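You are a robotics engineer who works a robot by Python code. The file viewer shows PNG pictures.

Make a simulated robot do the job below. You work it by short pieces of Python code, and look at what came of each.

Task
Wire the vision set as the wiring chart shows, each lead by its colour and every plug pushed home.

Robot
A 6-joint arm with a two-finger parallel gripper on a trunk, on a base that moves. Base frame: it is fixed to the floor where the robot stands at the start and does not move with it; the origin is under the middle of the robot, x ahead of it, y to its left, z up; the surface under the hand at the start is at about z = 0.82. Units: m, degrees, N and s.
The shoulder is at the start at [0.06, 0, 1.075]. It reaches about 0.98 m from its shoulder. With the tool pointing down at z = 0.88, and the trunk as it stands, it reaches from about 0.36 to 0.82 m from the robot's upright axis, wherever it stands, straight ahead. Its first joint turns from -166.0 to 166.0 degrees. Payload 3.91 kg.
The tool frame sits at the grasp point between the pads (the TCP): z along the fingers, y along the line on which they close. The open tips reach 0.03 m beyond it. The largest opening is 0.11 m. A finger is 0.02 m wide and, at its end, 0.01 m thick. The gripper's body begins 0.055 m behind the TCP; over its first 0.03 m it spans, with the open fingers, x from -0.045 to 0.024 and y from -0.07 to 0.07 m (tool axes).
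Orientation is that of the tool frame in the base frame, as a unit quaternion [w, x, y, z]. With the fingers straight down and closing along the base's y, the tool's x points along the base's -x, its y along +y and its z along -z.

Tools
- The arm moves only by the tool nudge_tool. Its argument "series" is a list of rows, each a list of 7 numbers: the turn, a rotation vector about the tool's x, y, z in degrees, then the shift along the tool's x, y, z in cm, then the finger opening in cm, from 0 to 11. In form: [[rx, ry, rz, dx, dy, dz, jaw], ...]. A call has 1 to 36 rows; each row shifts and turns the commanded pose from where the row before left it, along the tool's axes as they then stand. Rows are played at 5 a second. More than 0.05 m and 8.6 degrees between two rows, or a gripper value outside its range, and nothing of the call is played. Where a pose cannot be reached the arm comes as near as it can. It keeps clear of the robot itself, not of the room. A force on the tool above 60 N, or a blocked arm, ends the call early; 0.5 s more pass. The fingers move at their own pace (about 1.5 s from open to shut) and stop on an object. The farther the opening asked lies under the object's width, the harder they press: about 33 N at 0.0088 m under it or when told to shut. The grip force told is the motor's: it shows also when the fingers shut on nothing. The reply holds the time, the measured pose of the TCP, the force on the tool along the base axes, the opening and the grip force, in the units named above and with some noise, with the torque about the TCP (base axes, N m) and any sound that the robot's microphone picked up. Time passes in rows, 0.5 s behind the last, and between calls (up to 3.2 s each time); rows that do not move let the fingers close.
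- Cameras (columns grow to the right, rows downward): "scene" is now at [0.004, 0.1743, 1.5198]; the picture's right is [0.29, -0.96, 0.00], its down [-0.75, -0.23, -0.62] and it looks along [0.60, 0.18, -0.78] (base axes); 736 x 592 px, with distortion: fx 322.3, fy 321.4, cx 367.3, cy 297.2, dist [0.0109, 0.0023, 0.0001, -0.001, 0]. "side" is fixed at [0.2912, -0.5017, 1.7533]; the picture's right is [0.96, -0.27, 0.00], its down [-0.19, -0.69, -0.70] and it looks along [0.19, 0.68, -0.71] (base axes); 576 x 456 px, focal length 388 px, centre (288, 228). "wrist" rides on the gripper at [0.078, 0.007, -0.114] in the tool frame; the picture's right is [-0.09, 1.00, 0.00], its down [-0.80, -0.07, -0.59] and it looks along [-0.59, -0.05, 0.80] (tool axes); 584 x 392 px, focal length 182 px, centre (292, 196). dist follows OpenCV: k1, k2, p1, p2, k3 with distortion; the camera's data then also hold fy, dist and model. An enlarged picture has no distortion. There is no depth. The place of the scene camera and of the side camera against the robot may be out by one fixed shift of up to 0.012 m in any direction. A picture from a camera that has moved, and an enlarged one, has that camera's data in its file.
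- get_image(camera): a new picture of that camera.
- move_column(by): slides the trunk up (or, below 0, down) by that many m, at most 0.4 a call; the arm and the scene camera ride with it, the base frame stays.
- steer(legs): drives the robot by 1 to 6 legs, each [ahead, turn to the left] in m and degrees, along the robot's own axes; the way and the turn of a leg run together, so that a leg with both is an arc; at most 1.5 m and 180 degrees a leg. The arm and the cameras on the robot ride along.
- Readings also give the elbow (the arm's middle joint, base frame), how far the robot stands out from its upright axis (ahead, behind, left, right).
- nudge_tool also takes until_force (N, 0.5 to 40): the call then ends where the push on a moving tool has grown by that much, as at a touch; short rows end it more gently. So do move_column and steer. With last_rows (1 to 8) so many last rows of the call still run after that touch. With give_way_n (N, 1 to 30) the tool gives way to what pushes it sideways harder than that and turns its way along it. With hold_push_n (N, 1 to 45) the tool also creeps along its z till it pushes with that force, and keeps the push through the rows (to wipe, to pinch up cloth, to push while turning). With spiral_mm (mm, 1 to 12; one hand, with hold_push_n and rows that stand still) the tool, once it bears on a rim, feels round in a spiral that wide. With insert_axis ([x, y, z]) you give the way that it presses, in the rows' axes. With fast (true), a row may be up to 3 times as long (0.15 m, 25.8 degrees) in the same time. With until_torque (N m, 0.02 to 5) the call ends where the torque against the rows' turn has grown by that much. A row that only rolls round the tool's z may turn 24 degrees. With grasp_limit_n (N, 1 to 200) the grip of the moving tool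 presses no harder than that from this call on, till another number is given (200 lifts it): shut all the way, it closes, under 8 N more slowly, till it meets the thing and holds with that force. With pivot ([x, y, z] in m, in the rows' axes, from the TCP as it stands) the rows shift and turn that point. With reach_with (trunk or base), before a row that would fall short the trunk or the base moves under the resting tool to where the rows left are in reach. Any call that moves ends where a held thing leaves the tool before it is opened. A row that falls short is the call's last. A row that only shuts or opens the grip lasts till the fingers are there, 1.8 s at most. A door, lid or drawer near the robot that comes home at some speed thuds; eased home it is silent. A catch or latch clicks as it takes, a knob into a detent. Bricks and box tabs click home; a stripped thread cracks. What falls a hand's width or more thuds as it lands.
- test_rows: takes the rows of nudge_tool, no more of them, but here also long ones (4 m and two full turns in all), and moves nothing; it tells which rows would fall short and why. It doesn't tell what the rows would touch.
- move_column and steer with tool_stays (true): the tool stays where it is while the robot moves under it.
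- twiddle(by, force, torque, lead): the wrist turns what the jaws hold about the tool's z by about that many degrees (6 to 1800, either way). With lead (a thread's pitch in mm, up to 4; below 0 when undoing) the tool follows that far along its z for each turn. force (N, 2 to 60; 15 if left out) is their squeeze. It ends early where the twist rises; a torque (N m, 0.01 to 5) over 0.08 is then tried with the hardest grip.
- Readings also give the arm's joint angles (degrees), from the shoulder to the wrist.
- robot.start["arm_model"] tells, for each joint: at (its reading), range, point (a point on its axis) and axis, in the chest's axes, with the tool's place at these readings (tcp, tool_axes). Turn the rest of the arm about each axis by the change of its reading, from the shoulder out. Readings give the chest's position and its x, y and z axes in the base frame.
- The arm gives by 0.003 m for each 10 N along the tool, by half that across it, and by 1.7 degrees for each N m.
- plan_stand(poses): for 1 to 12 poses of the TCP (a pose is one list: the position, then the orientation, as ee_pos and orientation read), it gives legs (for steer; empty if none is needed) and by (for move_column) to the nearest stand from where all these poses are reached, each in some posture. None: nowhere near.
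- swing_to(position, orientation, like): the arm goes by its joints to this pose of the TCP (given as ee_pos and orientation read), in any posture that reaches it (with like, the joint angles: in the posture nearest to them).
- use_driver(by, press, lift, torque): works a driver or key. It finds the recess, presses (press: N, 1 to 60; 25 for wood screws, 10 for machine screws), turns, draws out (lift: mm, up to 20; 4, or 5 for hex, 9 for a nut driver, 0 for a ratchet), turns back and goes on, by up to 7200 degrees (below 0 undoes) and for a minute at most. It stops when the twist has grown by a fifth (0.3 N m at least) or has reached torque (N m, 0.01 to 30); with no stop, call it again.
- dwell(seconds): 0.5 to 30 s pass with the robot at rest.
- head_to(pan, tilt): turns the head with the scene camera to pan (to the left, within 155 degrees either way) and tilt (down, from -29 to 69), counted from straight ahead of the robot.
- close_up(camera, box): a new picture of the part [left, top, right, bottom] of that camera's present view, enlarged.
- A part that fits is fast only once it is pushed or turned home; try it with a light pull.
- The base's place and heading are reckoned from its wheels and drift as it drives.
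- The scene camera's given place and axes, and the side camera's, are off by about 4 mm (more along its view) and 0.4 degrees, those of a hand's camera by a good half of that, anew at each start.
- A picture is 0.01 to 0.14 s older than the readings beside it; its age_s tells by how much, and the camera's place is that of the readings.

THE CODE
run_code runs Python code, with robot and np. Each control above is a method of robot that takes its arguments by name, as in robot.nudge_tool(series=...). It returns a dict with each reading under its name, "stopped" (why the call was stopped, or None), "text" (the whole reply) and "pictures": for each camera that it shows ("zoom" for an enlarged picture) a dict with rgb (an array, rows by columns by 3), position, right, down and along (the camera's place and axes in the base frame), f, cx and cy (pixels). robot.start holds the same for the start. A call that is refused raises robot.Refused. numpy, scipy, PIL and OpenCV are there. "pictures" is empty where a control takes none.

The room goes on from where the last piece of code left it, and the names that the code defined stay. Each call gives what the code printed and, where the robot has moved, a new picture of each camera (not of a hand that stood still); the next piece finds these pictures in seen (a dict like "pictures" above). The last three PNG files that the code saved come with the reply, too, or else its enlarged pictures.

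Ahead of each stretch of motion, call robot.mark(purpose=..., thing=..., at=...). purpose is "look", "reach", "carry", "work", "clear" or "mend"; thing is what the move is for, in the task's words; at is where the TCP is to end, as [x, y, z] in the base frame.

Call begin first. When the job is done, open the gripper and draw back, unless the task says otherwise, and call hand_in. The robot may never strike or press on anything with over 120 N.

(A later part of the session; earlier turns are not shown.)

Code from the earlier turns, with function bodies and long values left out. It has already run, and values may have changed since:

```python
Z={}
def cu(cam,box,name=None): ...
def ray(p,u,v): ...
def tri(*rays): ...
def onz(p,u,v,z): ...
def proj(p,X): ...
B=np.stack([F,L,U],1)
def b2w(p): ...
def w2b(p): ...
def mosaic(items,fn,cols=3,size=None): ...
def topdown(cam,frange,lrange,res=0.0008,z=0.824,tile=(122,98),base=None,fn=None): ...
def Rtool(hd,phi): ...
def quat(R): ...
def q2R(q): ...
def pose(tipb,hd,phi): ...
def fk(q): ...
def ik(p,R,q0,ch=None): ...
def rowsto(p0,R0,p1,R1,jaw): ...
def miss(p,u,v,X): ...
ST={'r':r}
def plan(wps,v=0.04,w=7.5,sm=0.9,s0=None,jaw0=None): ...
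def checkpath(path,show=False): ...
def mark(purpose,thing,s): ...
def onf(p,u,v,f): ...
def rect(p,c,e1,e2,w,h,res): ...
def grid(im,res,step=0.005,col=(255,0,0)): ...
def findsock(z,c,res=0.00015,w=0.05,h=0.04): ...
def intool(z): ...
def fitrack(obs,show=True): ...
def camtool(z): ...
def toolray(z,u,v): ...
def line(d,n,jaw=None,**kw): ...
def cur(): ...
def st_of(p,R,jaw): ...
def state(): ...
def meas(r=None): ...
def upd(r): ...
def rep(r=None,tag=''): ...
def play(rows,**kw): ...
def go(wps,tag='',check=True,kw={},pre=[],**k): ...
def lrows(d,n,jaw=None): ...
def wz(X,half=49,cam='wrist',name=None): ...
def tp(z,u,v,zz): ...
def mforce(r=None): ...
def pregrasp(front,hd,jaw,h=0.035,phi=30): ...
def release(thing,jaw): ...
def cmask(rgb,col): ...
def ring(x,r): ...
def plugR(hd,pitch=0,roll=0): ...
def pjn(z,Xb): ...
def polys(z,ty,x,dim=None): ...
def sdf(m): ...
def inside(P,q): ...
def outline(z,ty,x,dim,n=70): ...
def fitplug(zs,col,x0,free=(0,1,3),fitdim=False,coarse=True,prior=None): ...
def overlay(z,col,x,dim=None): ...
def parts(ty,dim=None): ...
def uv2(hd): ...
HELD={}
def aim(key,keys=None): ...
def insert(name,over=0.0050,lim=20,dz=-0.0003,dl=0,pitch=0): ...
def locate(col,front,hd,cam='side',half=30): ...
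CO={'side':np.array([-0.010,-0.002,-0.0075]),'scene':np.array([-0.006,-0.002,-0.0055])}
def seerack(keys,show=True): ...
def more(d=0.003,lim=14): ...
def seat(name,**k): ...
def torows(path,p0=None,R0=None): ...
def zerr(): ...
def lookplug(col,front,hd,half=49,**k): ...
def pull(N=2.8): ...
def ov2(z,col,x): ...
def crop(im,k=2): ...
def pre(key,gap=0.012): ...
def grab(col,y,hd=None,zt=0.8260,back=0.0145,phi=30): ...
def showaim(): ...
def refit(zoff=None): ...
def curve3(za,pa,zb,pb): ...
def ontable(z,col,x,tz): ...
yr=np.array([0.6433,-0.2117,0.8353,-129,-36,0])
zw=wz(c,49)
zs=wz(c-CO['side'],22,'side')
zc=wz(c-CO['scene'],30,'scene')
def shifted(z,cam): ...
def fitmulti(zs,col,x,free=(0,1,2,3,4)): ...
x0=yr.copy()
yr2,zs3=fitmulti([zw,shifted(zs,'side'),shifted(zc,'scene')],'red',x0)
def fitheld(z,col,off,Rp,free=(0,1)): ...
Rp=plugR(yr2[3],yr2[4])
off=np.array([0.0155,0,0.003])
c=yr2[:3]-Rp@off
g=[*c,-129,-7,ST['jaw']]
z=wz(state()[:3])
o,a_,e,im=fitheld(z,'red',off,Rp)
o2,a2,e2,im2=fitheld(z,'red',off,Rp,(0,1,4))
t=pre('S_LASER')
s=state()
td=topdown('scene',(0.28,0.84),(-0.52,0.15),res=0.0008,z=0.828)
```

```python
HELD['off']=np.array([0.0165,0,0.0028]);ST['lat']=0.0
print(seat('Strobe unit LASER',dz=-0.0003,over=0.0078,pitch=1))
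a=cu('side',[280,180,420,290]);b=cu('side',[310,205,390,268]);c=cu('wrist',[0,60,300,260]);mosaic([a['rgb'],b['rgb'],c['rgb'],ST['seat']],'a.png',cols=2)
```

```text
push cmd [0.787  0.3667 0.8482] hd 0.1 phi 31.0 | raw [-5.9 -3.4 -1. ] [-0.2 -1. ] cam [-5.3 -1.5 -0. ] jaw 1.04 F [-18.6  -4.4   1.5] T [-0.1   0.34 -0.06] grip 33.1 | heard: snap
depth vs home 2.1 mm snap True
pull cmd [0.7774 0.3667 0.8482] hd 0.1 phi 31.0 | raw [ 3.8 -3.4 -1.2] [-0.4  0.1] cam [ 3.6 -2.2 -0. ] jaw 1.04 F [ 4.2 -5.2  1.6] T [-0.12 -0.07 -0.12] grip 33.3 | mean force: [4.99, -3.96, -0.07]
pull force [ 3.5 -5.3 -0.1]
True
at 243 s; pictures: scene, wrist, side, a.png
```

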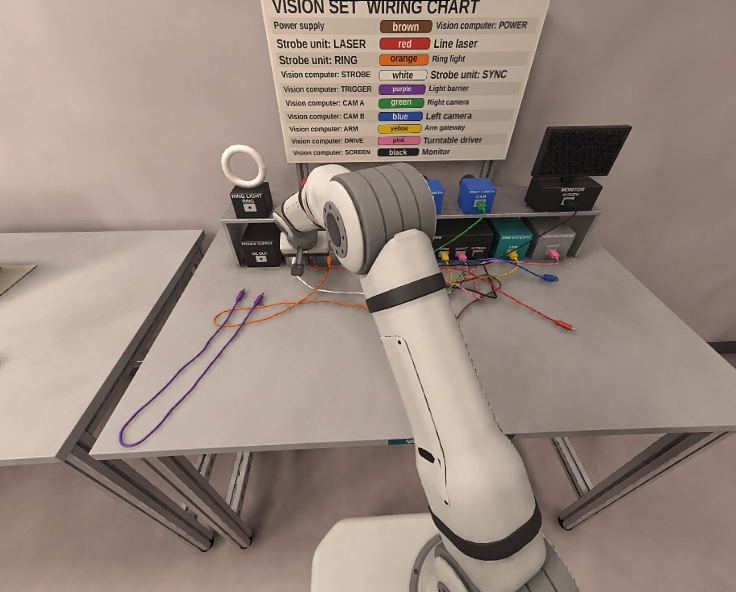

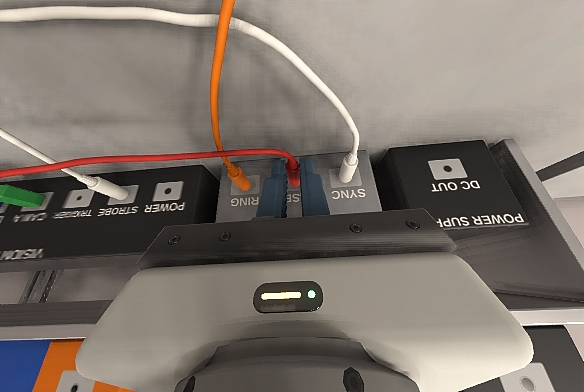

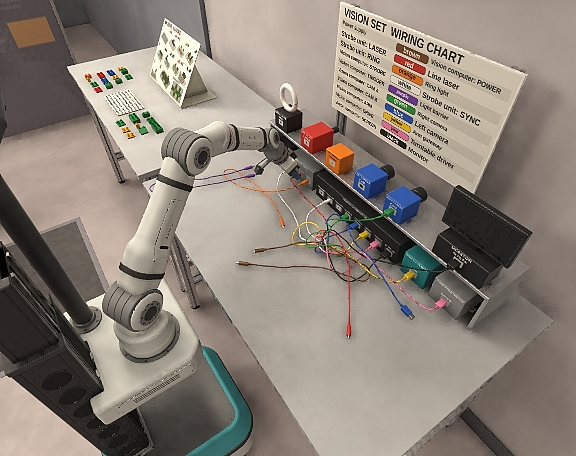

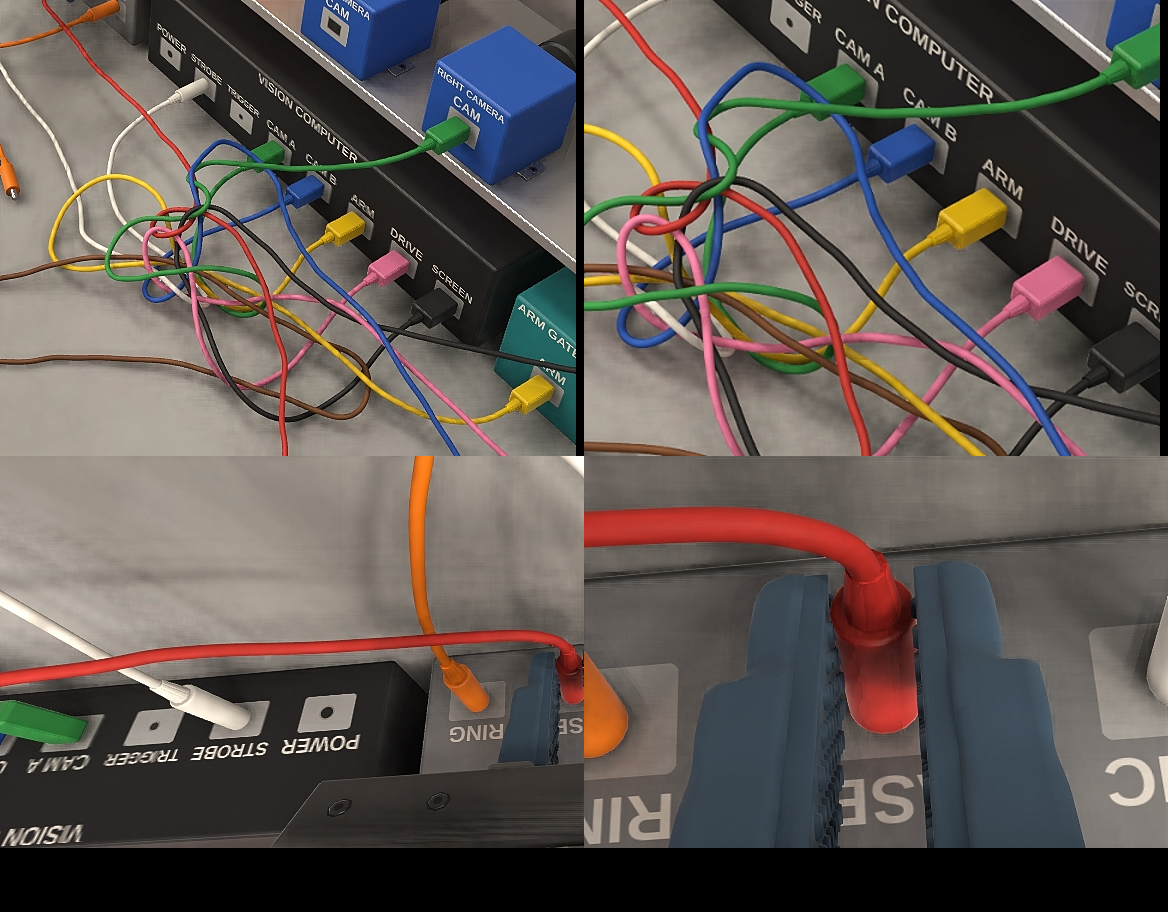

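```python
y=locate('purple',[0.68,0.487],-12,'scene',half=36)
g=pregrasp(y,y[3],2.7)
w=release('red plug',2.4);mark('reach','purple plug',g)
go([w,(0.70,0.45,0.895,-8,30,2.4,0.025),g[:5]+[2.4,0.02]],'pre')
y=lookplug('purple',y,y[3]);mosaic([ov2(ST['z'],'purple',y)],'a.png',cols=2)
```

```text
located purple [0.667 0.486 0.826] hd -15.1 e 0.74
rows 12 ikerr 0.0 maxstep 5 min|q6| 33 max [43. 38.  0. 84. 34. 49. 79.]
pre cmd [0.6555 0.4891 0.861 ] hd -15.1 phi 30.0 | raw [ 0.3 -4.6 -0.4] [-0.2  0.2] cam [ 0.3 -2.5 -0.8] jaw 2.36 F [0.9 0.4 0.8] T [-0.03  0.02  0.02] grip 0.1 | 
plug purple [0.6671 0.4871 0.8266] hd -13.5 e 0.85
at 247 s; pictures: scene, wrist, side, a.png
```

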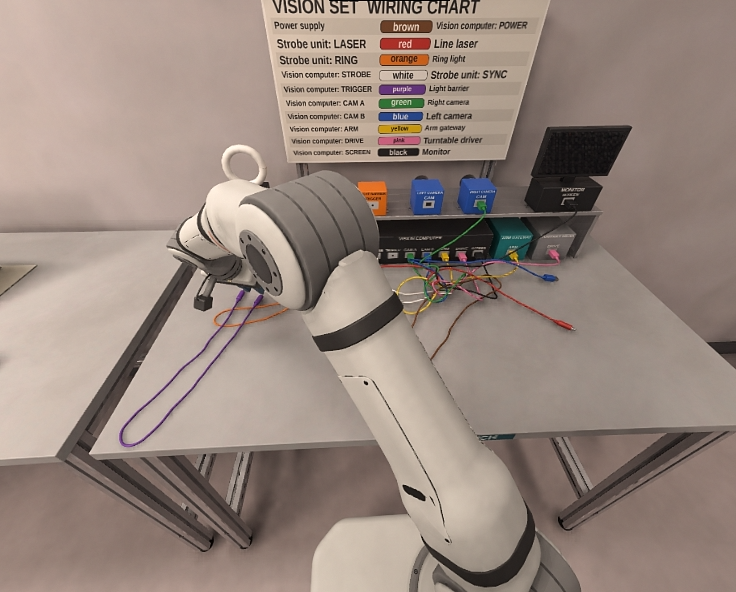

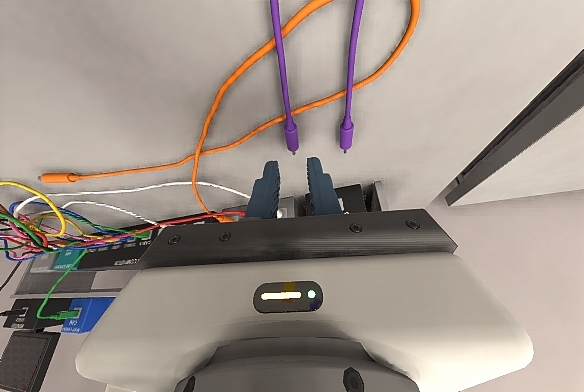

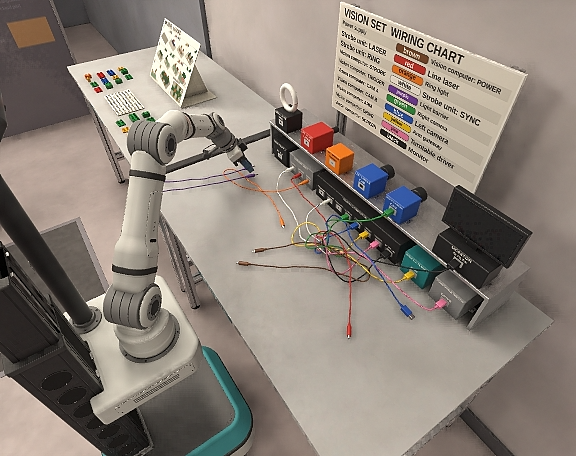

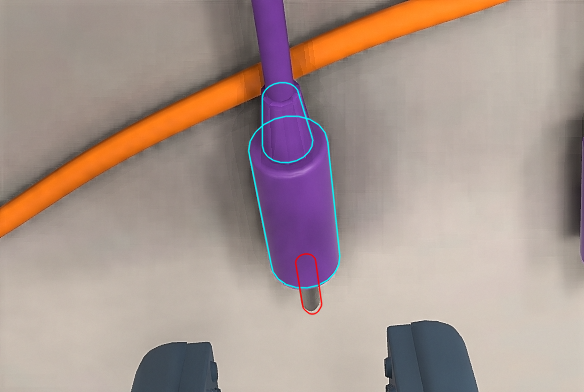

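```python
for uv in [(250,82),(180,115),(120,147),(60,185)]:
    print(plugR(y[3]).T@(w2b(onz(ST['z'],*uv,0.8226))-y[:3]))
a=cu('scene',[375,225,485,313]);b=cu('side',[285,180,395,267]);Z['ta']=a;Z['tb']=b
mosaic([a['rgb'],b['rgb']],'a.png',cols=2)
```

```text
[-0.0365 -0.0043 -0.004 ]
[-0.0319 -0.0156 -0.004 ]
[-0.027 -0.026 -0.004]
[-0.0205 -0.0375 -0.004 ]
at 247 s; pictures: a.png
```

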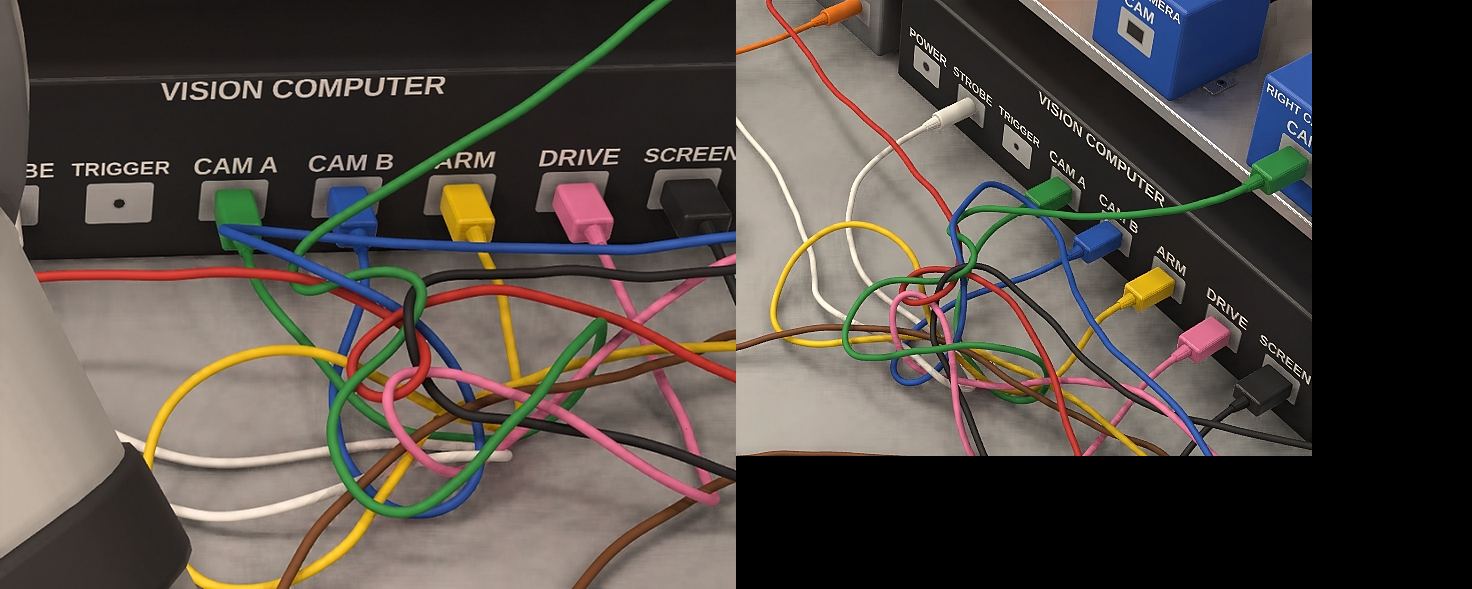

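```python
print('red');curve3(Z['ta'],[(45,277),(120,275),(200,273),(300,278),(380,305)],Z['tb'],[(35,5),(80,70),(125,112),(160,150),(195,190),(215,220),(232,255)])
print('blue');curve3(Z['ta'],[(330,275),(225,230),(300,237),(450,244),(600,246),(730,240)],Z['tb'],[(228,270),(217,225),(228,197),(252,184),(290,198),(320,228),(335,280),(360,325),(410,375),(470,450)])
print('green');curve3(Z['ta'],[(660,5),(560,80),(450,145),(330,220),(297,265)],Z['tb'],[(520,185),(450,208),(350,215),(270,208),(230,213),(213,230)])
```

```text
red
[0.7144 0.1788 0.8739] 0.0001
[0.7096 0.1505 0.8776] 0.0
[0.7047 0.1206 0.881 ] 0.0001
[0.6944 0.0845 0.8854] 0.0001
[0.6835 0.0572 0.8834] 0.0031
blue
[0.7662 0.0541 0.8325] 0.0
[0.7569 0.1022 0.8635] 0.0
[0.7006 0.085  0.8996] 0.0001
[0.6605 0.041  0.9238] 0.0
[ 0.7122 -0.0348  0.8836] 0.0002
[ 0.706  -0.0823  0.8891] 0.0001
green
[ 0.7238 -0.0399  0.9809] 0.0001
[ 0.7172 -0.0069  0.9548] 0.0001
[0.7177 0.029  0.9275] 0.0
[0.7144 0.071  0.8973] 0.0
[0.7011 0.0847 0.8865] 0.0001
at 247 s; pictures: none, as the robot has not moved
```

```python
grab('purple',y,back=0.0145)
t=pre('TRIG',0.010);s=state();mark('carry','purple plug to Vision computer TRIGGER',t)
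go([(s[0]+0.002,s[1]-0.004,0.875,s[3],30,0,0.02),(0.685,0.33,0.935,-18,30,0),(0.73,0.175,0.925,-8,30,0),(0.75,t[1],0.885,0,30,0,0.02),t+[0.012]],'carry',v=0.03)
aim('TRIG');showaim()
```

```text
down cmd [0.653  0.4905 0.8266] hd -13.5 phi 30.0 | raw [ 0.1 -2.2 -0.9] [-0.4  0. ] cam [ 0.8 -0.1  0.4] jaw 2.36 F [-0.2  0.4 -0.1] T [0.01 0.01 0.03] grip 0.0 | 
grip cmd [0.653  0.4905 0.8266] hd -13.5 phi 30.0 | raw [ 0.2 -2.1 -1.3] [-0.4  0. ] cam [1. 0. 0.] jaw 1.09 F [0.1 0.3 0.7] T [-0.   -0.01  0.  ] grip 32.8 | mean force: [-0.12, -0.16, 0.2]
held [15.5  0.1  0.1] e 1.49 free z [21.3 -0.5 -4.1] e 1.39
rows 22 ikerr 0.0 maxstep 7 min|q6| 23 max [43. 38.  0. 99. 36. 48. 80.]
carry cmd [0.7563 0.141  0.8509] hd -0.0 phi 30.0 | raw [-0.1 -1.2 -2. ] [-0.1 -0.2] cam [ 1.2 -0.9 -2.2] jaw 1.09 F [-0.5 -0.3  0.9] T [-0.01  0.06 -0.02] grip 33.1 | 
seen ['POWER', 'TRIG']
socket TRIG [0.7958 0.1421 0.8537] shift [0.  1.1 2.7] yaw 0.03 roll -0.05 res 0.5
plug slip [0.9 0.  0. ] pitch 1.4 e 1.22
at 254 s; pictures: scene, wrist, side, a.png
```

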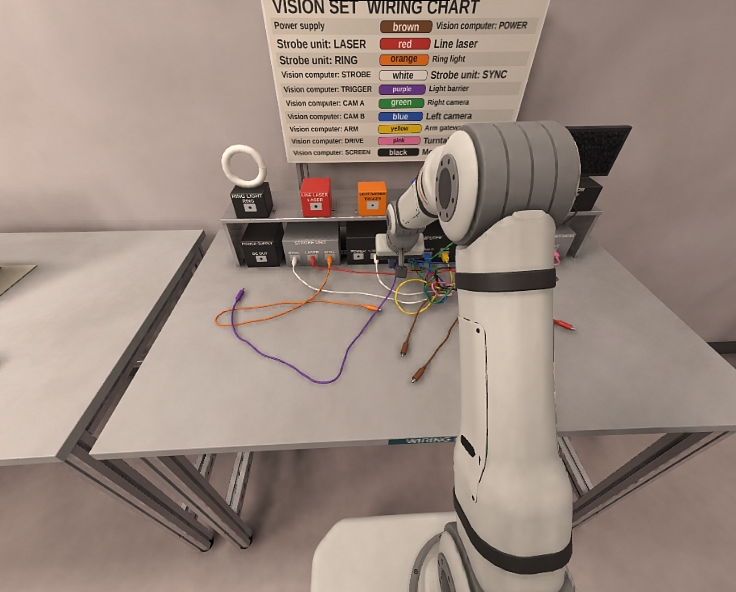

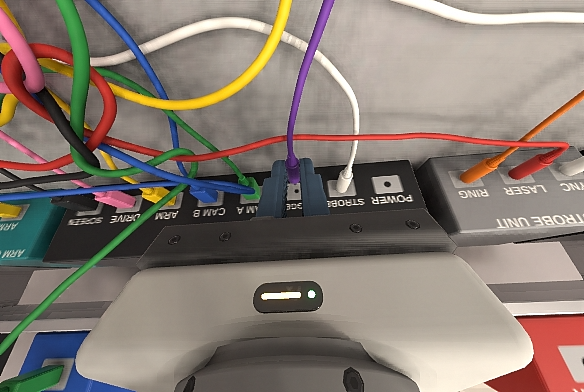

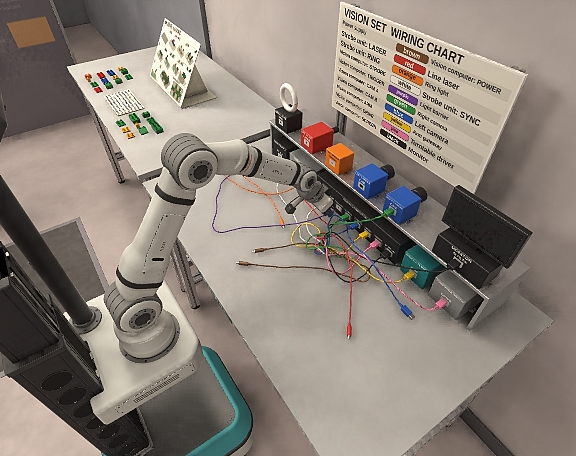

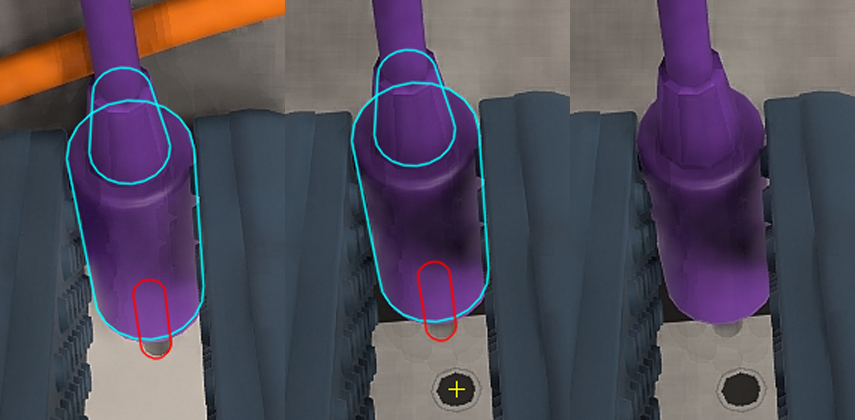

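```python
HELD['off']=np.array([0.0150,0,0.0]);ST['lat']=0.0
print(seat('Vision computer TRIGGER',dz=-0.0002,over=0.0075))
td=topdown('scene',(0.28,0.84),(-0.05,0.7),res=0.0009,z=0.828);mosaic([td],'td.png')
```

```text
push cmd [0.7883 0.1421 0.8535] hd 0.0 phi 30.0 | raw [-6.7 -1.3 -2.8] [-0.3 -1.2] cam [-5.8 -0.2 -3. ] jaw 1.09 F [-15.6  -2.2  -3.2] T [-0.01  0.39 -0.02] grip 32.7 | heard: snap
depth vs home 1.1 mm snap True
pull cmd [0.781  0.142  0.8535] hd 0.0 phi 30.0 | raw [ 0.7 -1.2 -3. ] [-0.3 -0.5] cam [ 1.4 -1.2 -2.6] jaw 1.09 F [ 2.4 -2.  -4.4] T [-0.07  0.13 -0.06] grip 32.6 | mean force: [2.6, -1.61, -5.07]
pull force [ 2.  -2.4 -5.1]
True
at 259 s; pictures: scene, wrist, side, td.png
```

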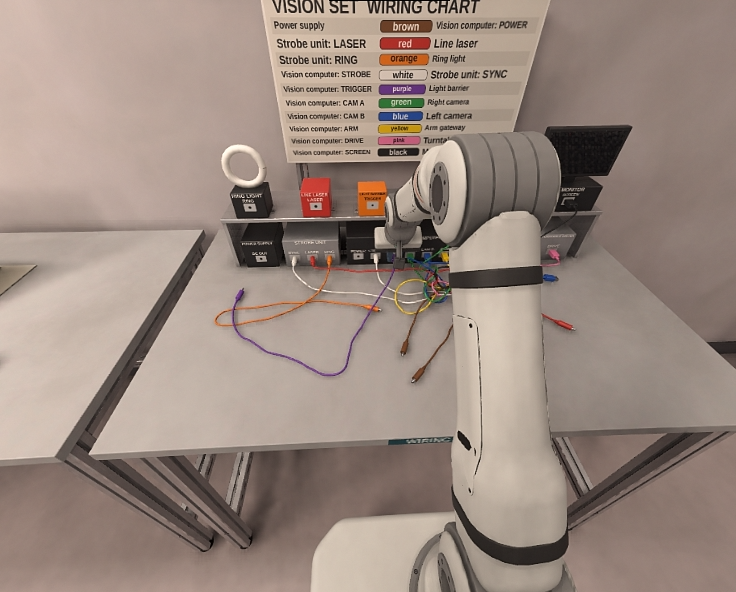

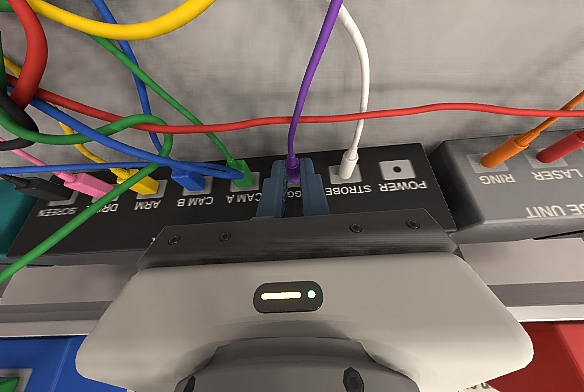

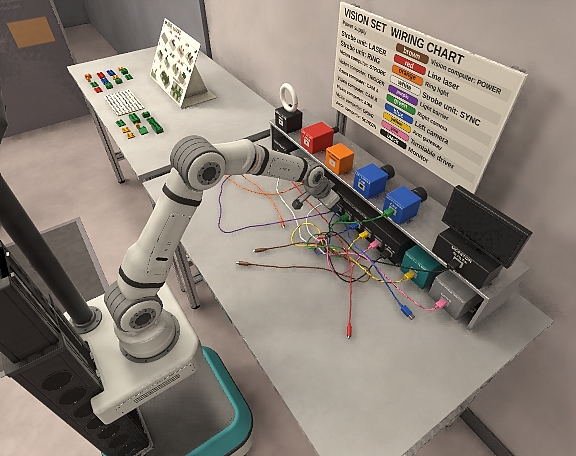

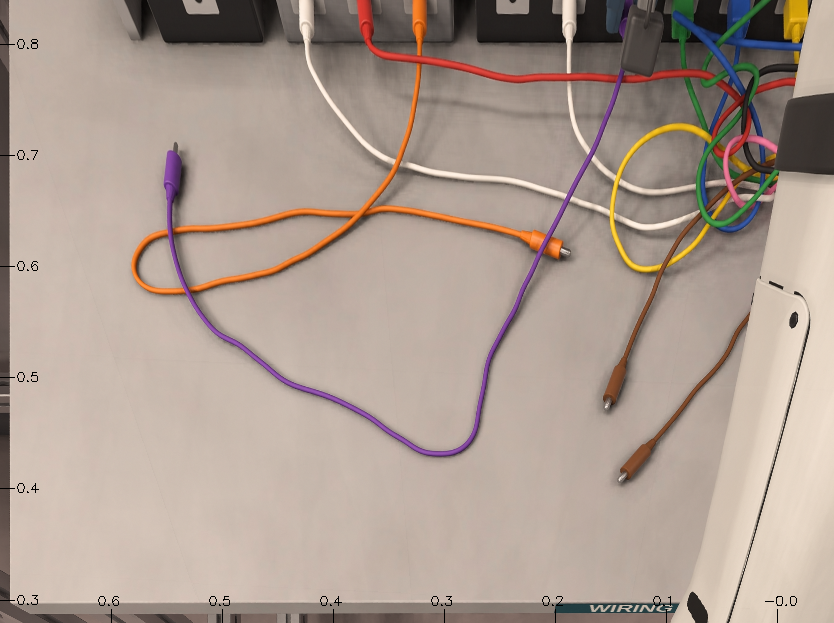

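```python
a=cu('scene',[375,250,460,318]);b=cu('side',[270,205,355,272]);Z['ta']=a;Z['tb']=b
mosaic([a['rgb'],b['rgb']],'a.png',cols=2)
y=locate('brown',[0.48,0.15],163,'scene',half=36);yb=locate('brown',[0.415,0.135],142,'scene',half=36)
```

```text
located brown [0.4716 0.1509 0.826 ] hd 158.9 e 1.00
located brown [0.4054 0.1365 0.826 ] hd 138.9 e 0.99
at 259 s; pictures: a.png
```

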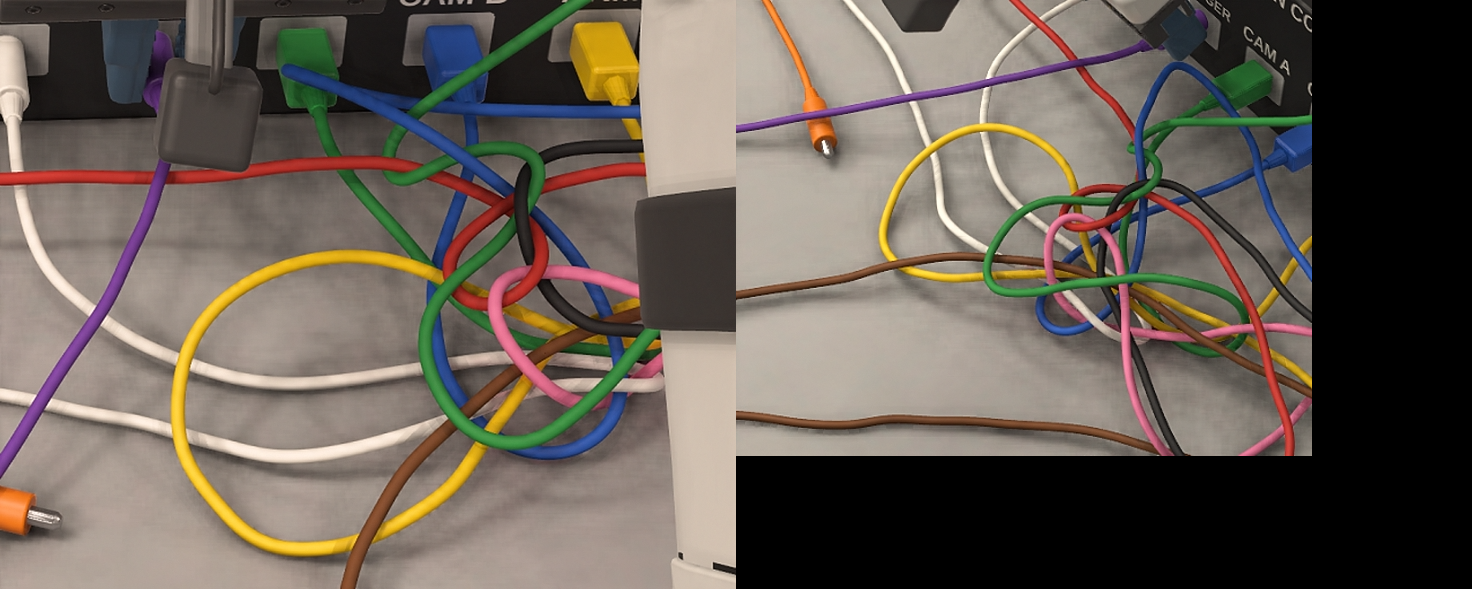

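```python
for a_,b_ in [((345,257),(250,127)),((180,400),(150,210)),((300,548),(200,277)),((425,350),(275,215)),((500,442),(275,293))]:
    X,e=tri(ray(Z['ta'],*a_),ray(Z['tb'],*b_));print(w2b(X)+CO['scene'],e[0])
g=pregrasp(y,y[3],2.7)
s=state();w=[s[0]-0.02,s[1],s[2]+0.03,s[3],s[4],2.7,0.02]
wps=[w,(0.735,0.16,0.945,8,30,2.7,0.025),(0.58,0.21,0.985,85,30,2.7),(0.49,0.155,0.93,150,30,2.7),g+[0.02]]
path=plan(wps,jaw0=2.7,w=7.5);checkpath(np.vstack([path,[[*g[:2],0.826,*g[3:]]]]))
```

```text
[0.6377 0.1076 0.8929] 0.0028639706797893598
[0.6149 0.1453 0.8413] 0.014268613233176465
[0.6171 0.114  0.7992] 0.0010954543041421004
[0.635  0.0818 0.8595] 0.0019401179784586263
[0.6204 0.0599 0.8359] 0.001169704573478997
rows 31 ikerr 0.0 maxstep 12 min|q6| 25 max [  4.  31.   0. 110.  33.  86. 164.]
at 259 s; pictures: none, as the robot has not moved
```

```python
w=release('purple plug',2.4);mark('reach','brown plug',g)
wps=[w]+[list(q[:5])+[2.4]+list(q[6:]) for q in wps[1:]]
go(wps,'pre',w=7.5)
y=lookplug('brown',y,y[3]);mosaic([ov2(ST['z'],'brown',y)],'a.png',cols=2);print(ST['r']['joint angles'])
```

```text
rows 30 ikerr 0.0 maxstep 12 min|q6| 26 max [  4.  31.   0. 107.  33.  86. 164.]
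pre cmd [0.4828 0.1466 0.861 ] hd 158.9 phi 30.0 | raw [-0.8  0.6 -1.9] [-0.3  0.2] cam [-0.7 -1.7 -2.2] jaw 2.47 F [ 0.3 -0.  -0.4] T [ 0.01 -0.03 -0.03] grip 0.0 | 
plug brown [0.4771 0.1499 0.828 ] hd 160.0 e 0.90
[0.2, 22.3, 0.0, 107.7, 10.6, 78.6, -163.2]
at 267 s; pictures: scene, wrist, side, a.png
```

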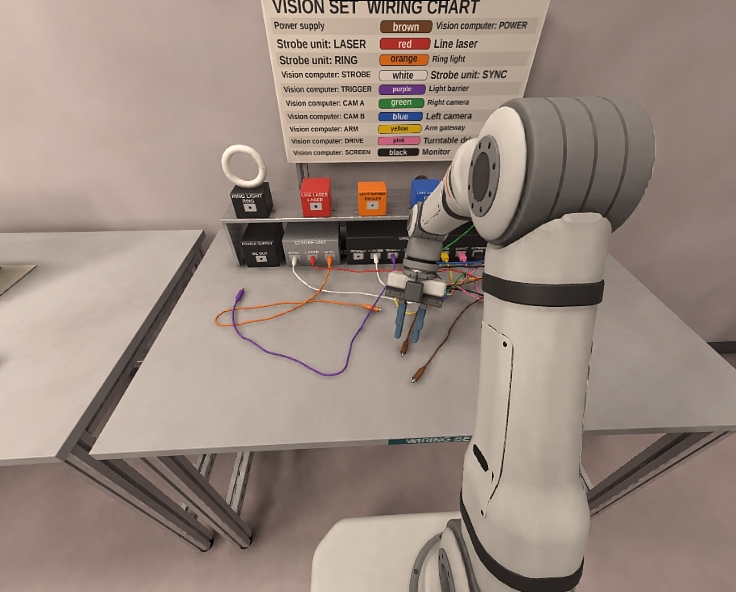

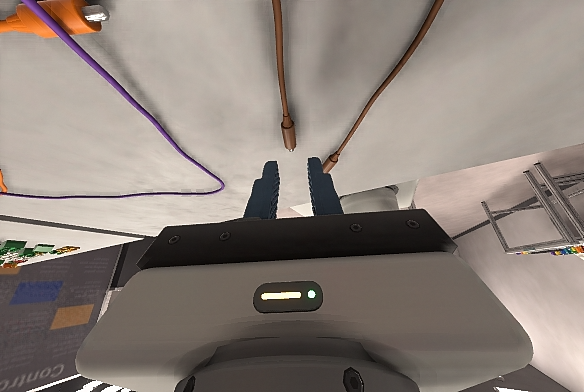

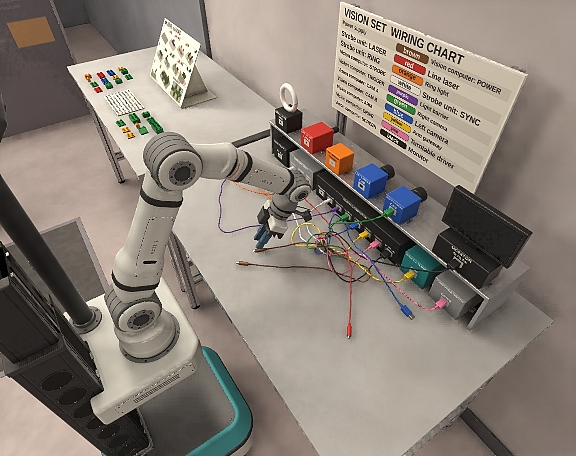

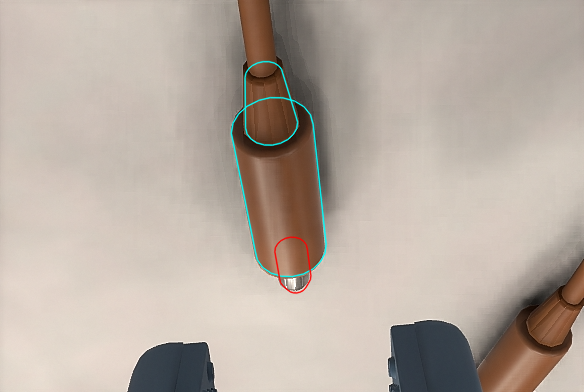

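```python
grab('brown',y,back=0.0150)
t=pre('POWER',0.011);s=state();mark('carry','brown plug to Vision computer POWER',t)
go([(s[0]+0.002,s[1]+0.002,0.885,s[3]-3,30,0,0.02),(0.58,0.215,0.945,88,30,0),(0.715,0.238,0.925,18,30,0),(0.752,t[1],0.885,2,30,0,0.02),t+[0.012]],'carry',v=0.03,w=7.8)
aim('POWER');showaim()
```

```text
down cmd [0.4912 0.1448 0.828 ] hd 160.0 phi 30.0 | raw [-0.2 -1.5 -2.1] [-0.3  0. ] cam [-1.5 -0.1 -1.6] jaw 2.47 F [ 0.4  0.9 -0.8] T [-0.02  0.02 -0.02] grip 0.0 | 
grip cmd [0.4912 0.1448 0.828 ] hd 160.0 phi 30.0 | raw [-1.8 -1.7 -1. ] [-0.3  0. ] cam [-0.7 -0.7 -0.4] jaw 1.00 F [-0.1 -0.5  0.4] T [0.02 0.   0.04] grip 32.7 | mean force: [-0.04, 0.05, -0.18]
held [16.3  0.1 -1.3] e 2.62 free z [ 32.8  -0.9 -14. ] e 1.30
rows 29 ikerr 0.0 maxstep 15 min|q6| 26 max [ 13.  31.   0. 107.  35.  82. 165.]
carry cmd [0.7585 0.2369 0.8523] hd -0.0 phi 30.0 | raw [-1.3 -1.9 -2.3] [-0.2 -0.1] cam [ 0.6  0.7 -0.9] jaw 1.01 F [-0.2 -0.7  0. ] T [ 0.   -0.02 -0.01] grip 32.5 | 
seen ['POWER']
socket POWER [0.7958 0.2376 0.8521] shift [0.  0.7 1.1] yaw 0.00 roll -0.00 res 0.2
plug slip [0.1 0.1 0. ] pitch 1.1 e 2.13
at 276 s; pictures: scene, wrist, side, a.png
```

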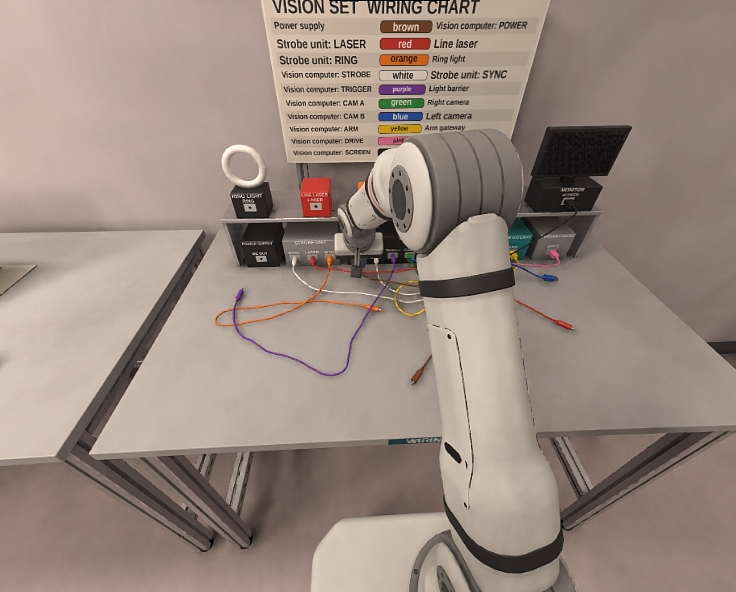

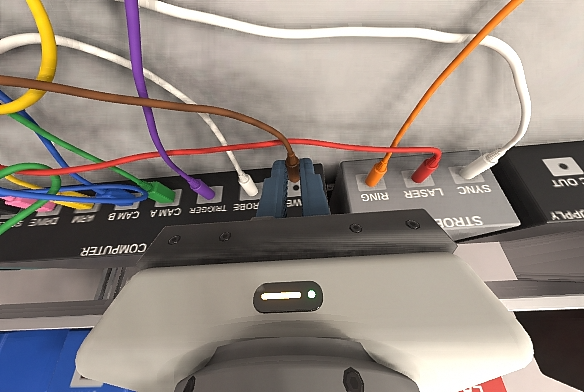

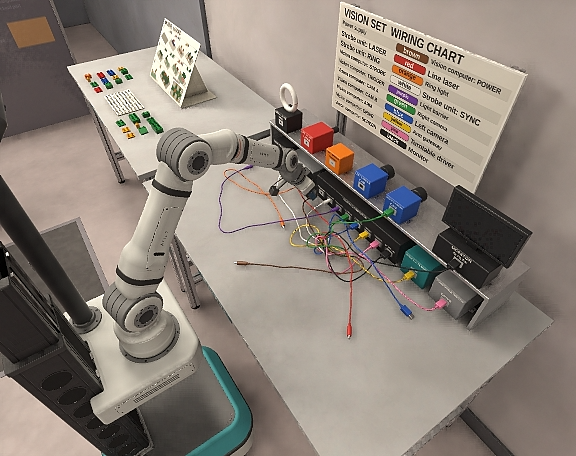

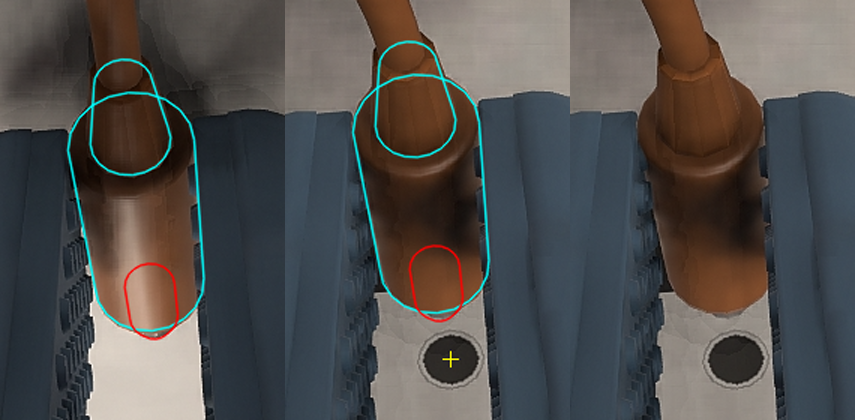

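```python
HELD['off']=np.array([0.0155,0,-0.0009]);ST['lat']=0.0001
print(seat('Vision computer POWER',dz=-0.0003,over=0.0075))
zs=cu('side',[385,293,430,329]);zc=cu('scene',[520,252,580,300]);a=cu('side',[290,195,430,325])
Z['bs'],Z['bc']=zs,zc;mosaic([zs['rgb'],zc['rgb'][:456],a['rgb'],ST['seat']],'a.png',cols=2)
```

```text
push cmd [0.7878 0.2375 0.8527] hd -0.0 phi 30.0 | raw [-6.6 -2.4 -0.7] [-0.  -1.1] cam [-5.7 -1.1  0. ] jaw 1.00 F [-17.4   0.4  -1.2] T [0.04 0.46 0.05] grip 32.9 | heard: snap
depth vs home 1.1 mm snap True
pull cmd [0.7793 0.2375 0.8527] hd -0.0 phi 30.0 | raw [ 2.1 -3.  -1.4] [-0.3  0.2] cam [ 2.8 -0.1  0.4] jaw 1.00 F [ 2.  -1.7 -0.3] T [-0.09 -0.03 -0.05] grip 33.2 | mean force: [2.58, -1.51, 0.38]
pull force [ 2.  -2.3  0.4]
True
at 281 s; pictures: scene, wrist, side, a.png
```

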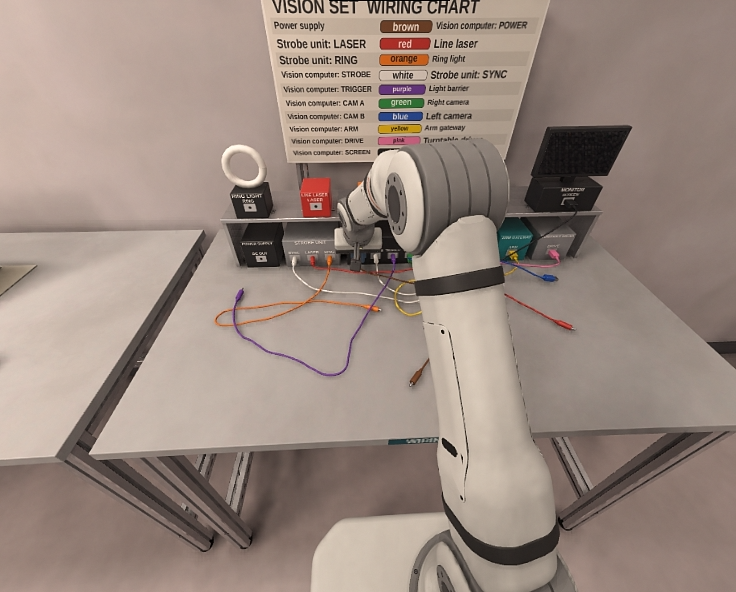

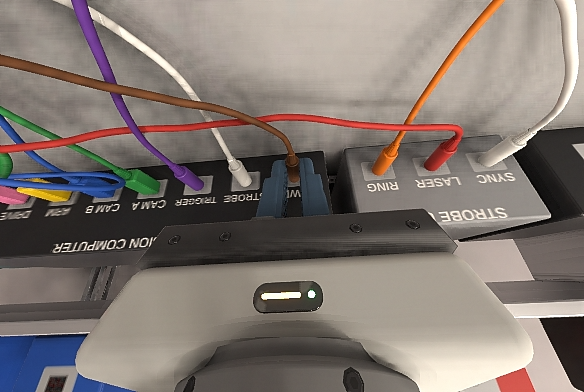

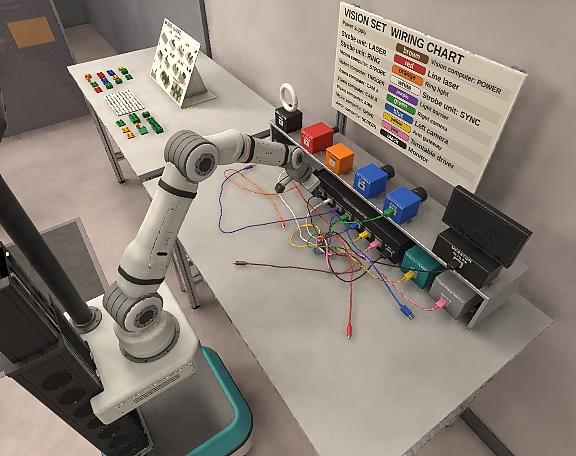

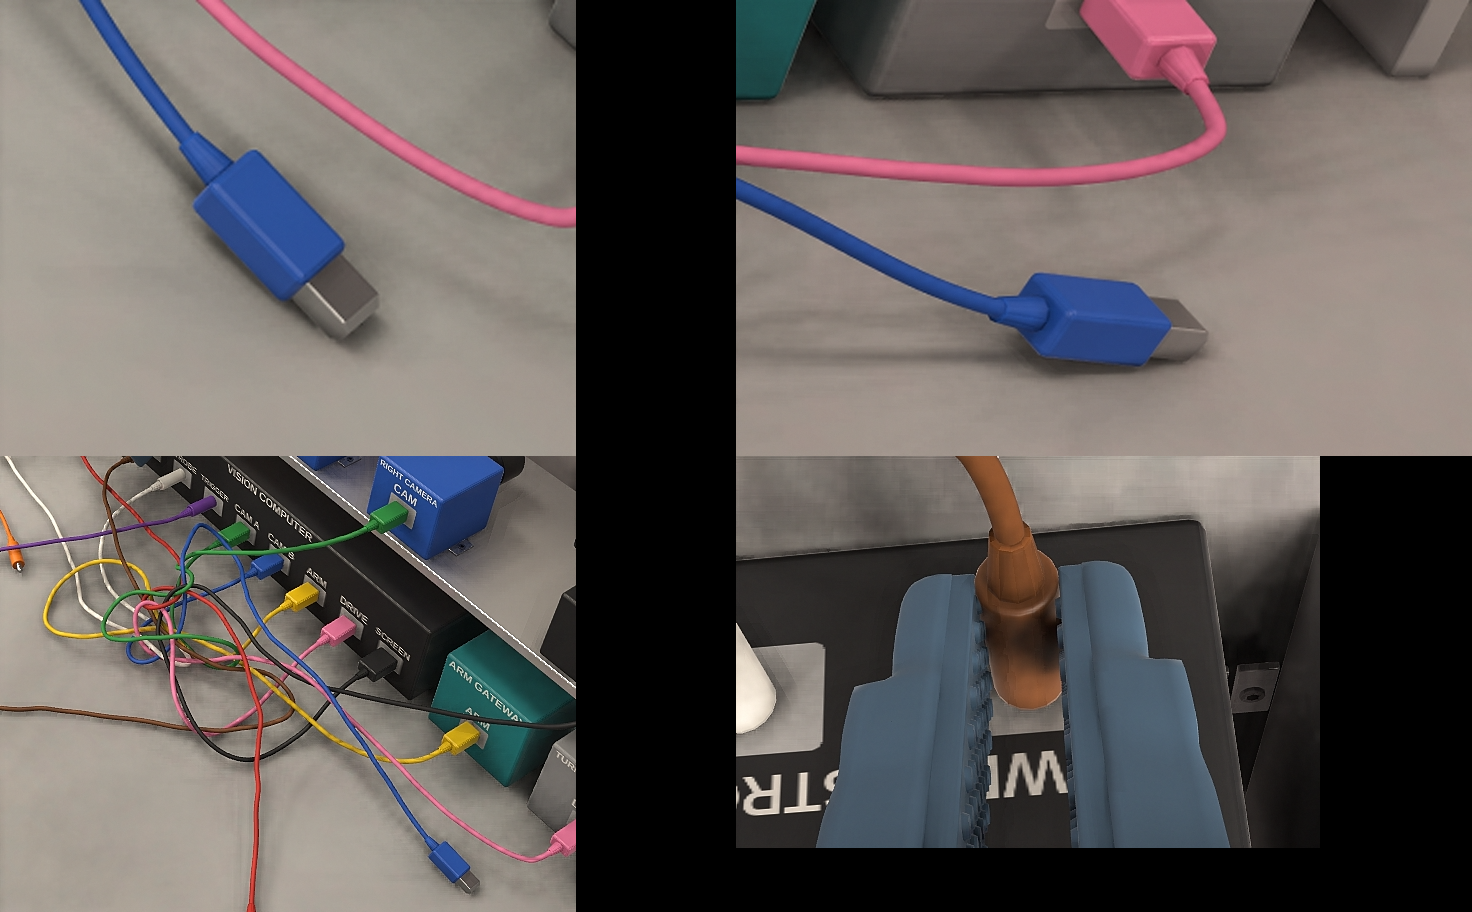

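```python
zs=dict(Z['bs']);zc=dict(Z['bc']);zs['position']=zs['position']+b2w(CO['side']+[0.003,0,0]);zc['position']=zc['position']+b2w(CO['scene']+[0.003,0,0])
Tp,e1=tri(ray(zs,361,317),ray(zc,1202-736,342));Bt,e2=tri(ray(zs,187,143),ray(zc,997-736,309));Tp=w2b(Tp);Bt=w2b(Bt);v=Tp-Bt
hd=np.degrees(np.arctan2(v[1],v[0]));pt=np.degrees(np.arcsin(v[2]/np.linalg.norm(v)));print(Tp,Bt,e1,e2,np.linalg.norm(v),hd,pt)
best=[]
for ro in (0,30,60,90,120,150):
    x=np.r_[Tp-v/np.linalg.norm(v)*0.0125,hd,pt,ro];z2=dict(zc)
    for it in range(2):
        y1,_,e=fitplug([zs],'blue',x,free=(0,1),coarse=False);y2,_,e=fitplug([z2],'blue',y1,free=(0,1),coarse=False);z2['position']=z2['position']+b2w(y1[:3]-y2[:3])
        x,_,e=fitplug([zs,z2],'blue',y1,free=(0,1,3,4,5),coarse=False)
    print(ro,x,round(e,3));best.append((e,x,z2))
e,xb,z2=min(best,key=lambda t:t[0]);a=cu('scene',[490,195,600,283]);b=cu('side',[345,225,470,324]);Z['ta']=a;Z['tb']=b
mosaic([ov2(zs,'blue',xb),ov2(z2,'blue',xb)[:456],b['rgb'],a['rgb']],'a.png',cols=2)
```

```text
[ 0.7027 -0.2944  0.8268] [ 0.6999 -0.2447  0.8371] [np.float64(0.0021390191349358206), np.float64(0.0021390191349357833)] [np.float64(0.00042321745713408556), np.float64(0.0004232174571340153)] 0.05081696442485495 -86.72549962716418 -11.6330311973418
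0 [  0.7032  -0.2812   0.8294 -84.2723 -13.0766  -4.7253] 0.385
30 [  0.7031  -0.2808   0.8294 -87.1704  -9.1364 -12.515 ] 0.42
60 [  0.7032  -0.2813   0.8294 -83.1519 -14.9903  72.5967] 0.61
90 [  0.7029  -0.2809   0.8294 -87.0733 -10.1167  70.768 ] 0.564
120 [  0.7029  -0.2808   0.8294 -91.3572  -3.5032  72.5196] 1.045
150 [  0.7033  -0.2814   0.8294 -81.7981 -16.3384 177.6629] 0.738
at 281 s; pictures: a.png
```

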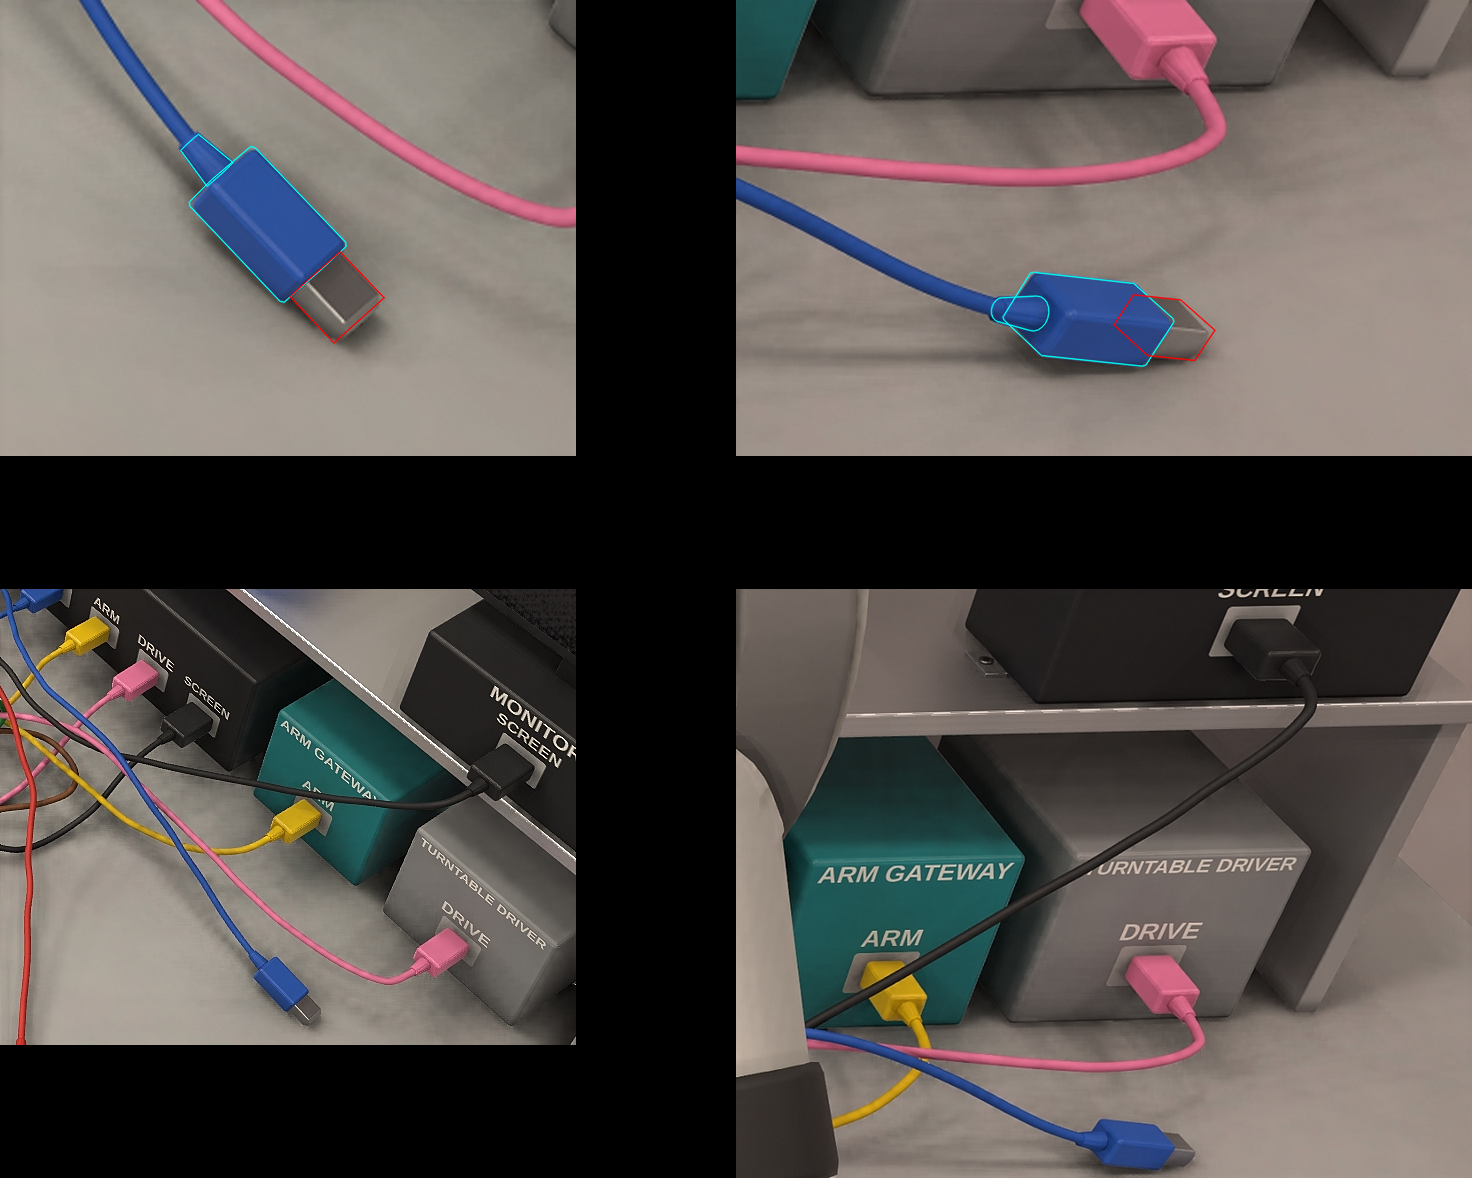

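```python
print('black');curve3(Z['ta'],[(572,110),(540,155),(450,215),(350,275),(250,333),(150,390),(80,432)],Z['tb'],[(475,200),(440,215),(390,215),(300,204),(200,187),(130,168),(70,135),(20,90)])
print('pink');curve3(Z['ta'],[(465,450),(400,477),(300,473),(200,465),(90,457)],Z['tb'],[(420,380),(390,393),(350,385),(290,350),(220,290),(160,215),(100,150),(20,125)])
print('blue');curve3(Z['ta'],[(330,542),(260,508),(180,472),(90,443)],Z['tb'],[(255,368),(210,300),(160,225),(110,160),(50,105),(15,50)])
```

```text
black
[ 0.7479 -0.2927  0.9997] 0.0
[ 0.7321 -0.2764  0.9905] 0.0
[ 0.7269 -0.2489  0.9698] 0.0001
[ 0.7251 -0.2195  0.9463] 0.0
[ 0.6241 -0.125   0.9888] 0.0001
[ 0.6605 -0.1204  0.942 ] 0.0
[ 0.6999 -0.1224  0.8965] 0.0004
pink
[ 0.7403 -0.3088  0.8526] 0.0
[ 0.7027 -0.2578  0.8685] 0.0
[ 0.6922 -0.2096  0.8799] 0.0001
[ 0.6969 -0.1721  0.8815] 0.0002
[ 0.701  -0.1305  0.8834] 0.0001
blue
[ 0.6975 -0.2376  0.8413] 0.0001
[ 0.6954 -0.2018  0.861 ] 0.0001
[ 0.6942 -0.1638  0.8803] 0.0
[ 0.692  -0.1235  0.8966] 0.0
at 281 s; pictures: none, as the robot has not moved
```

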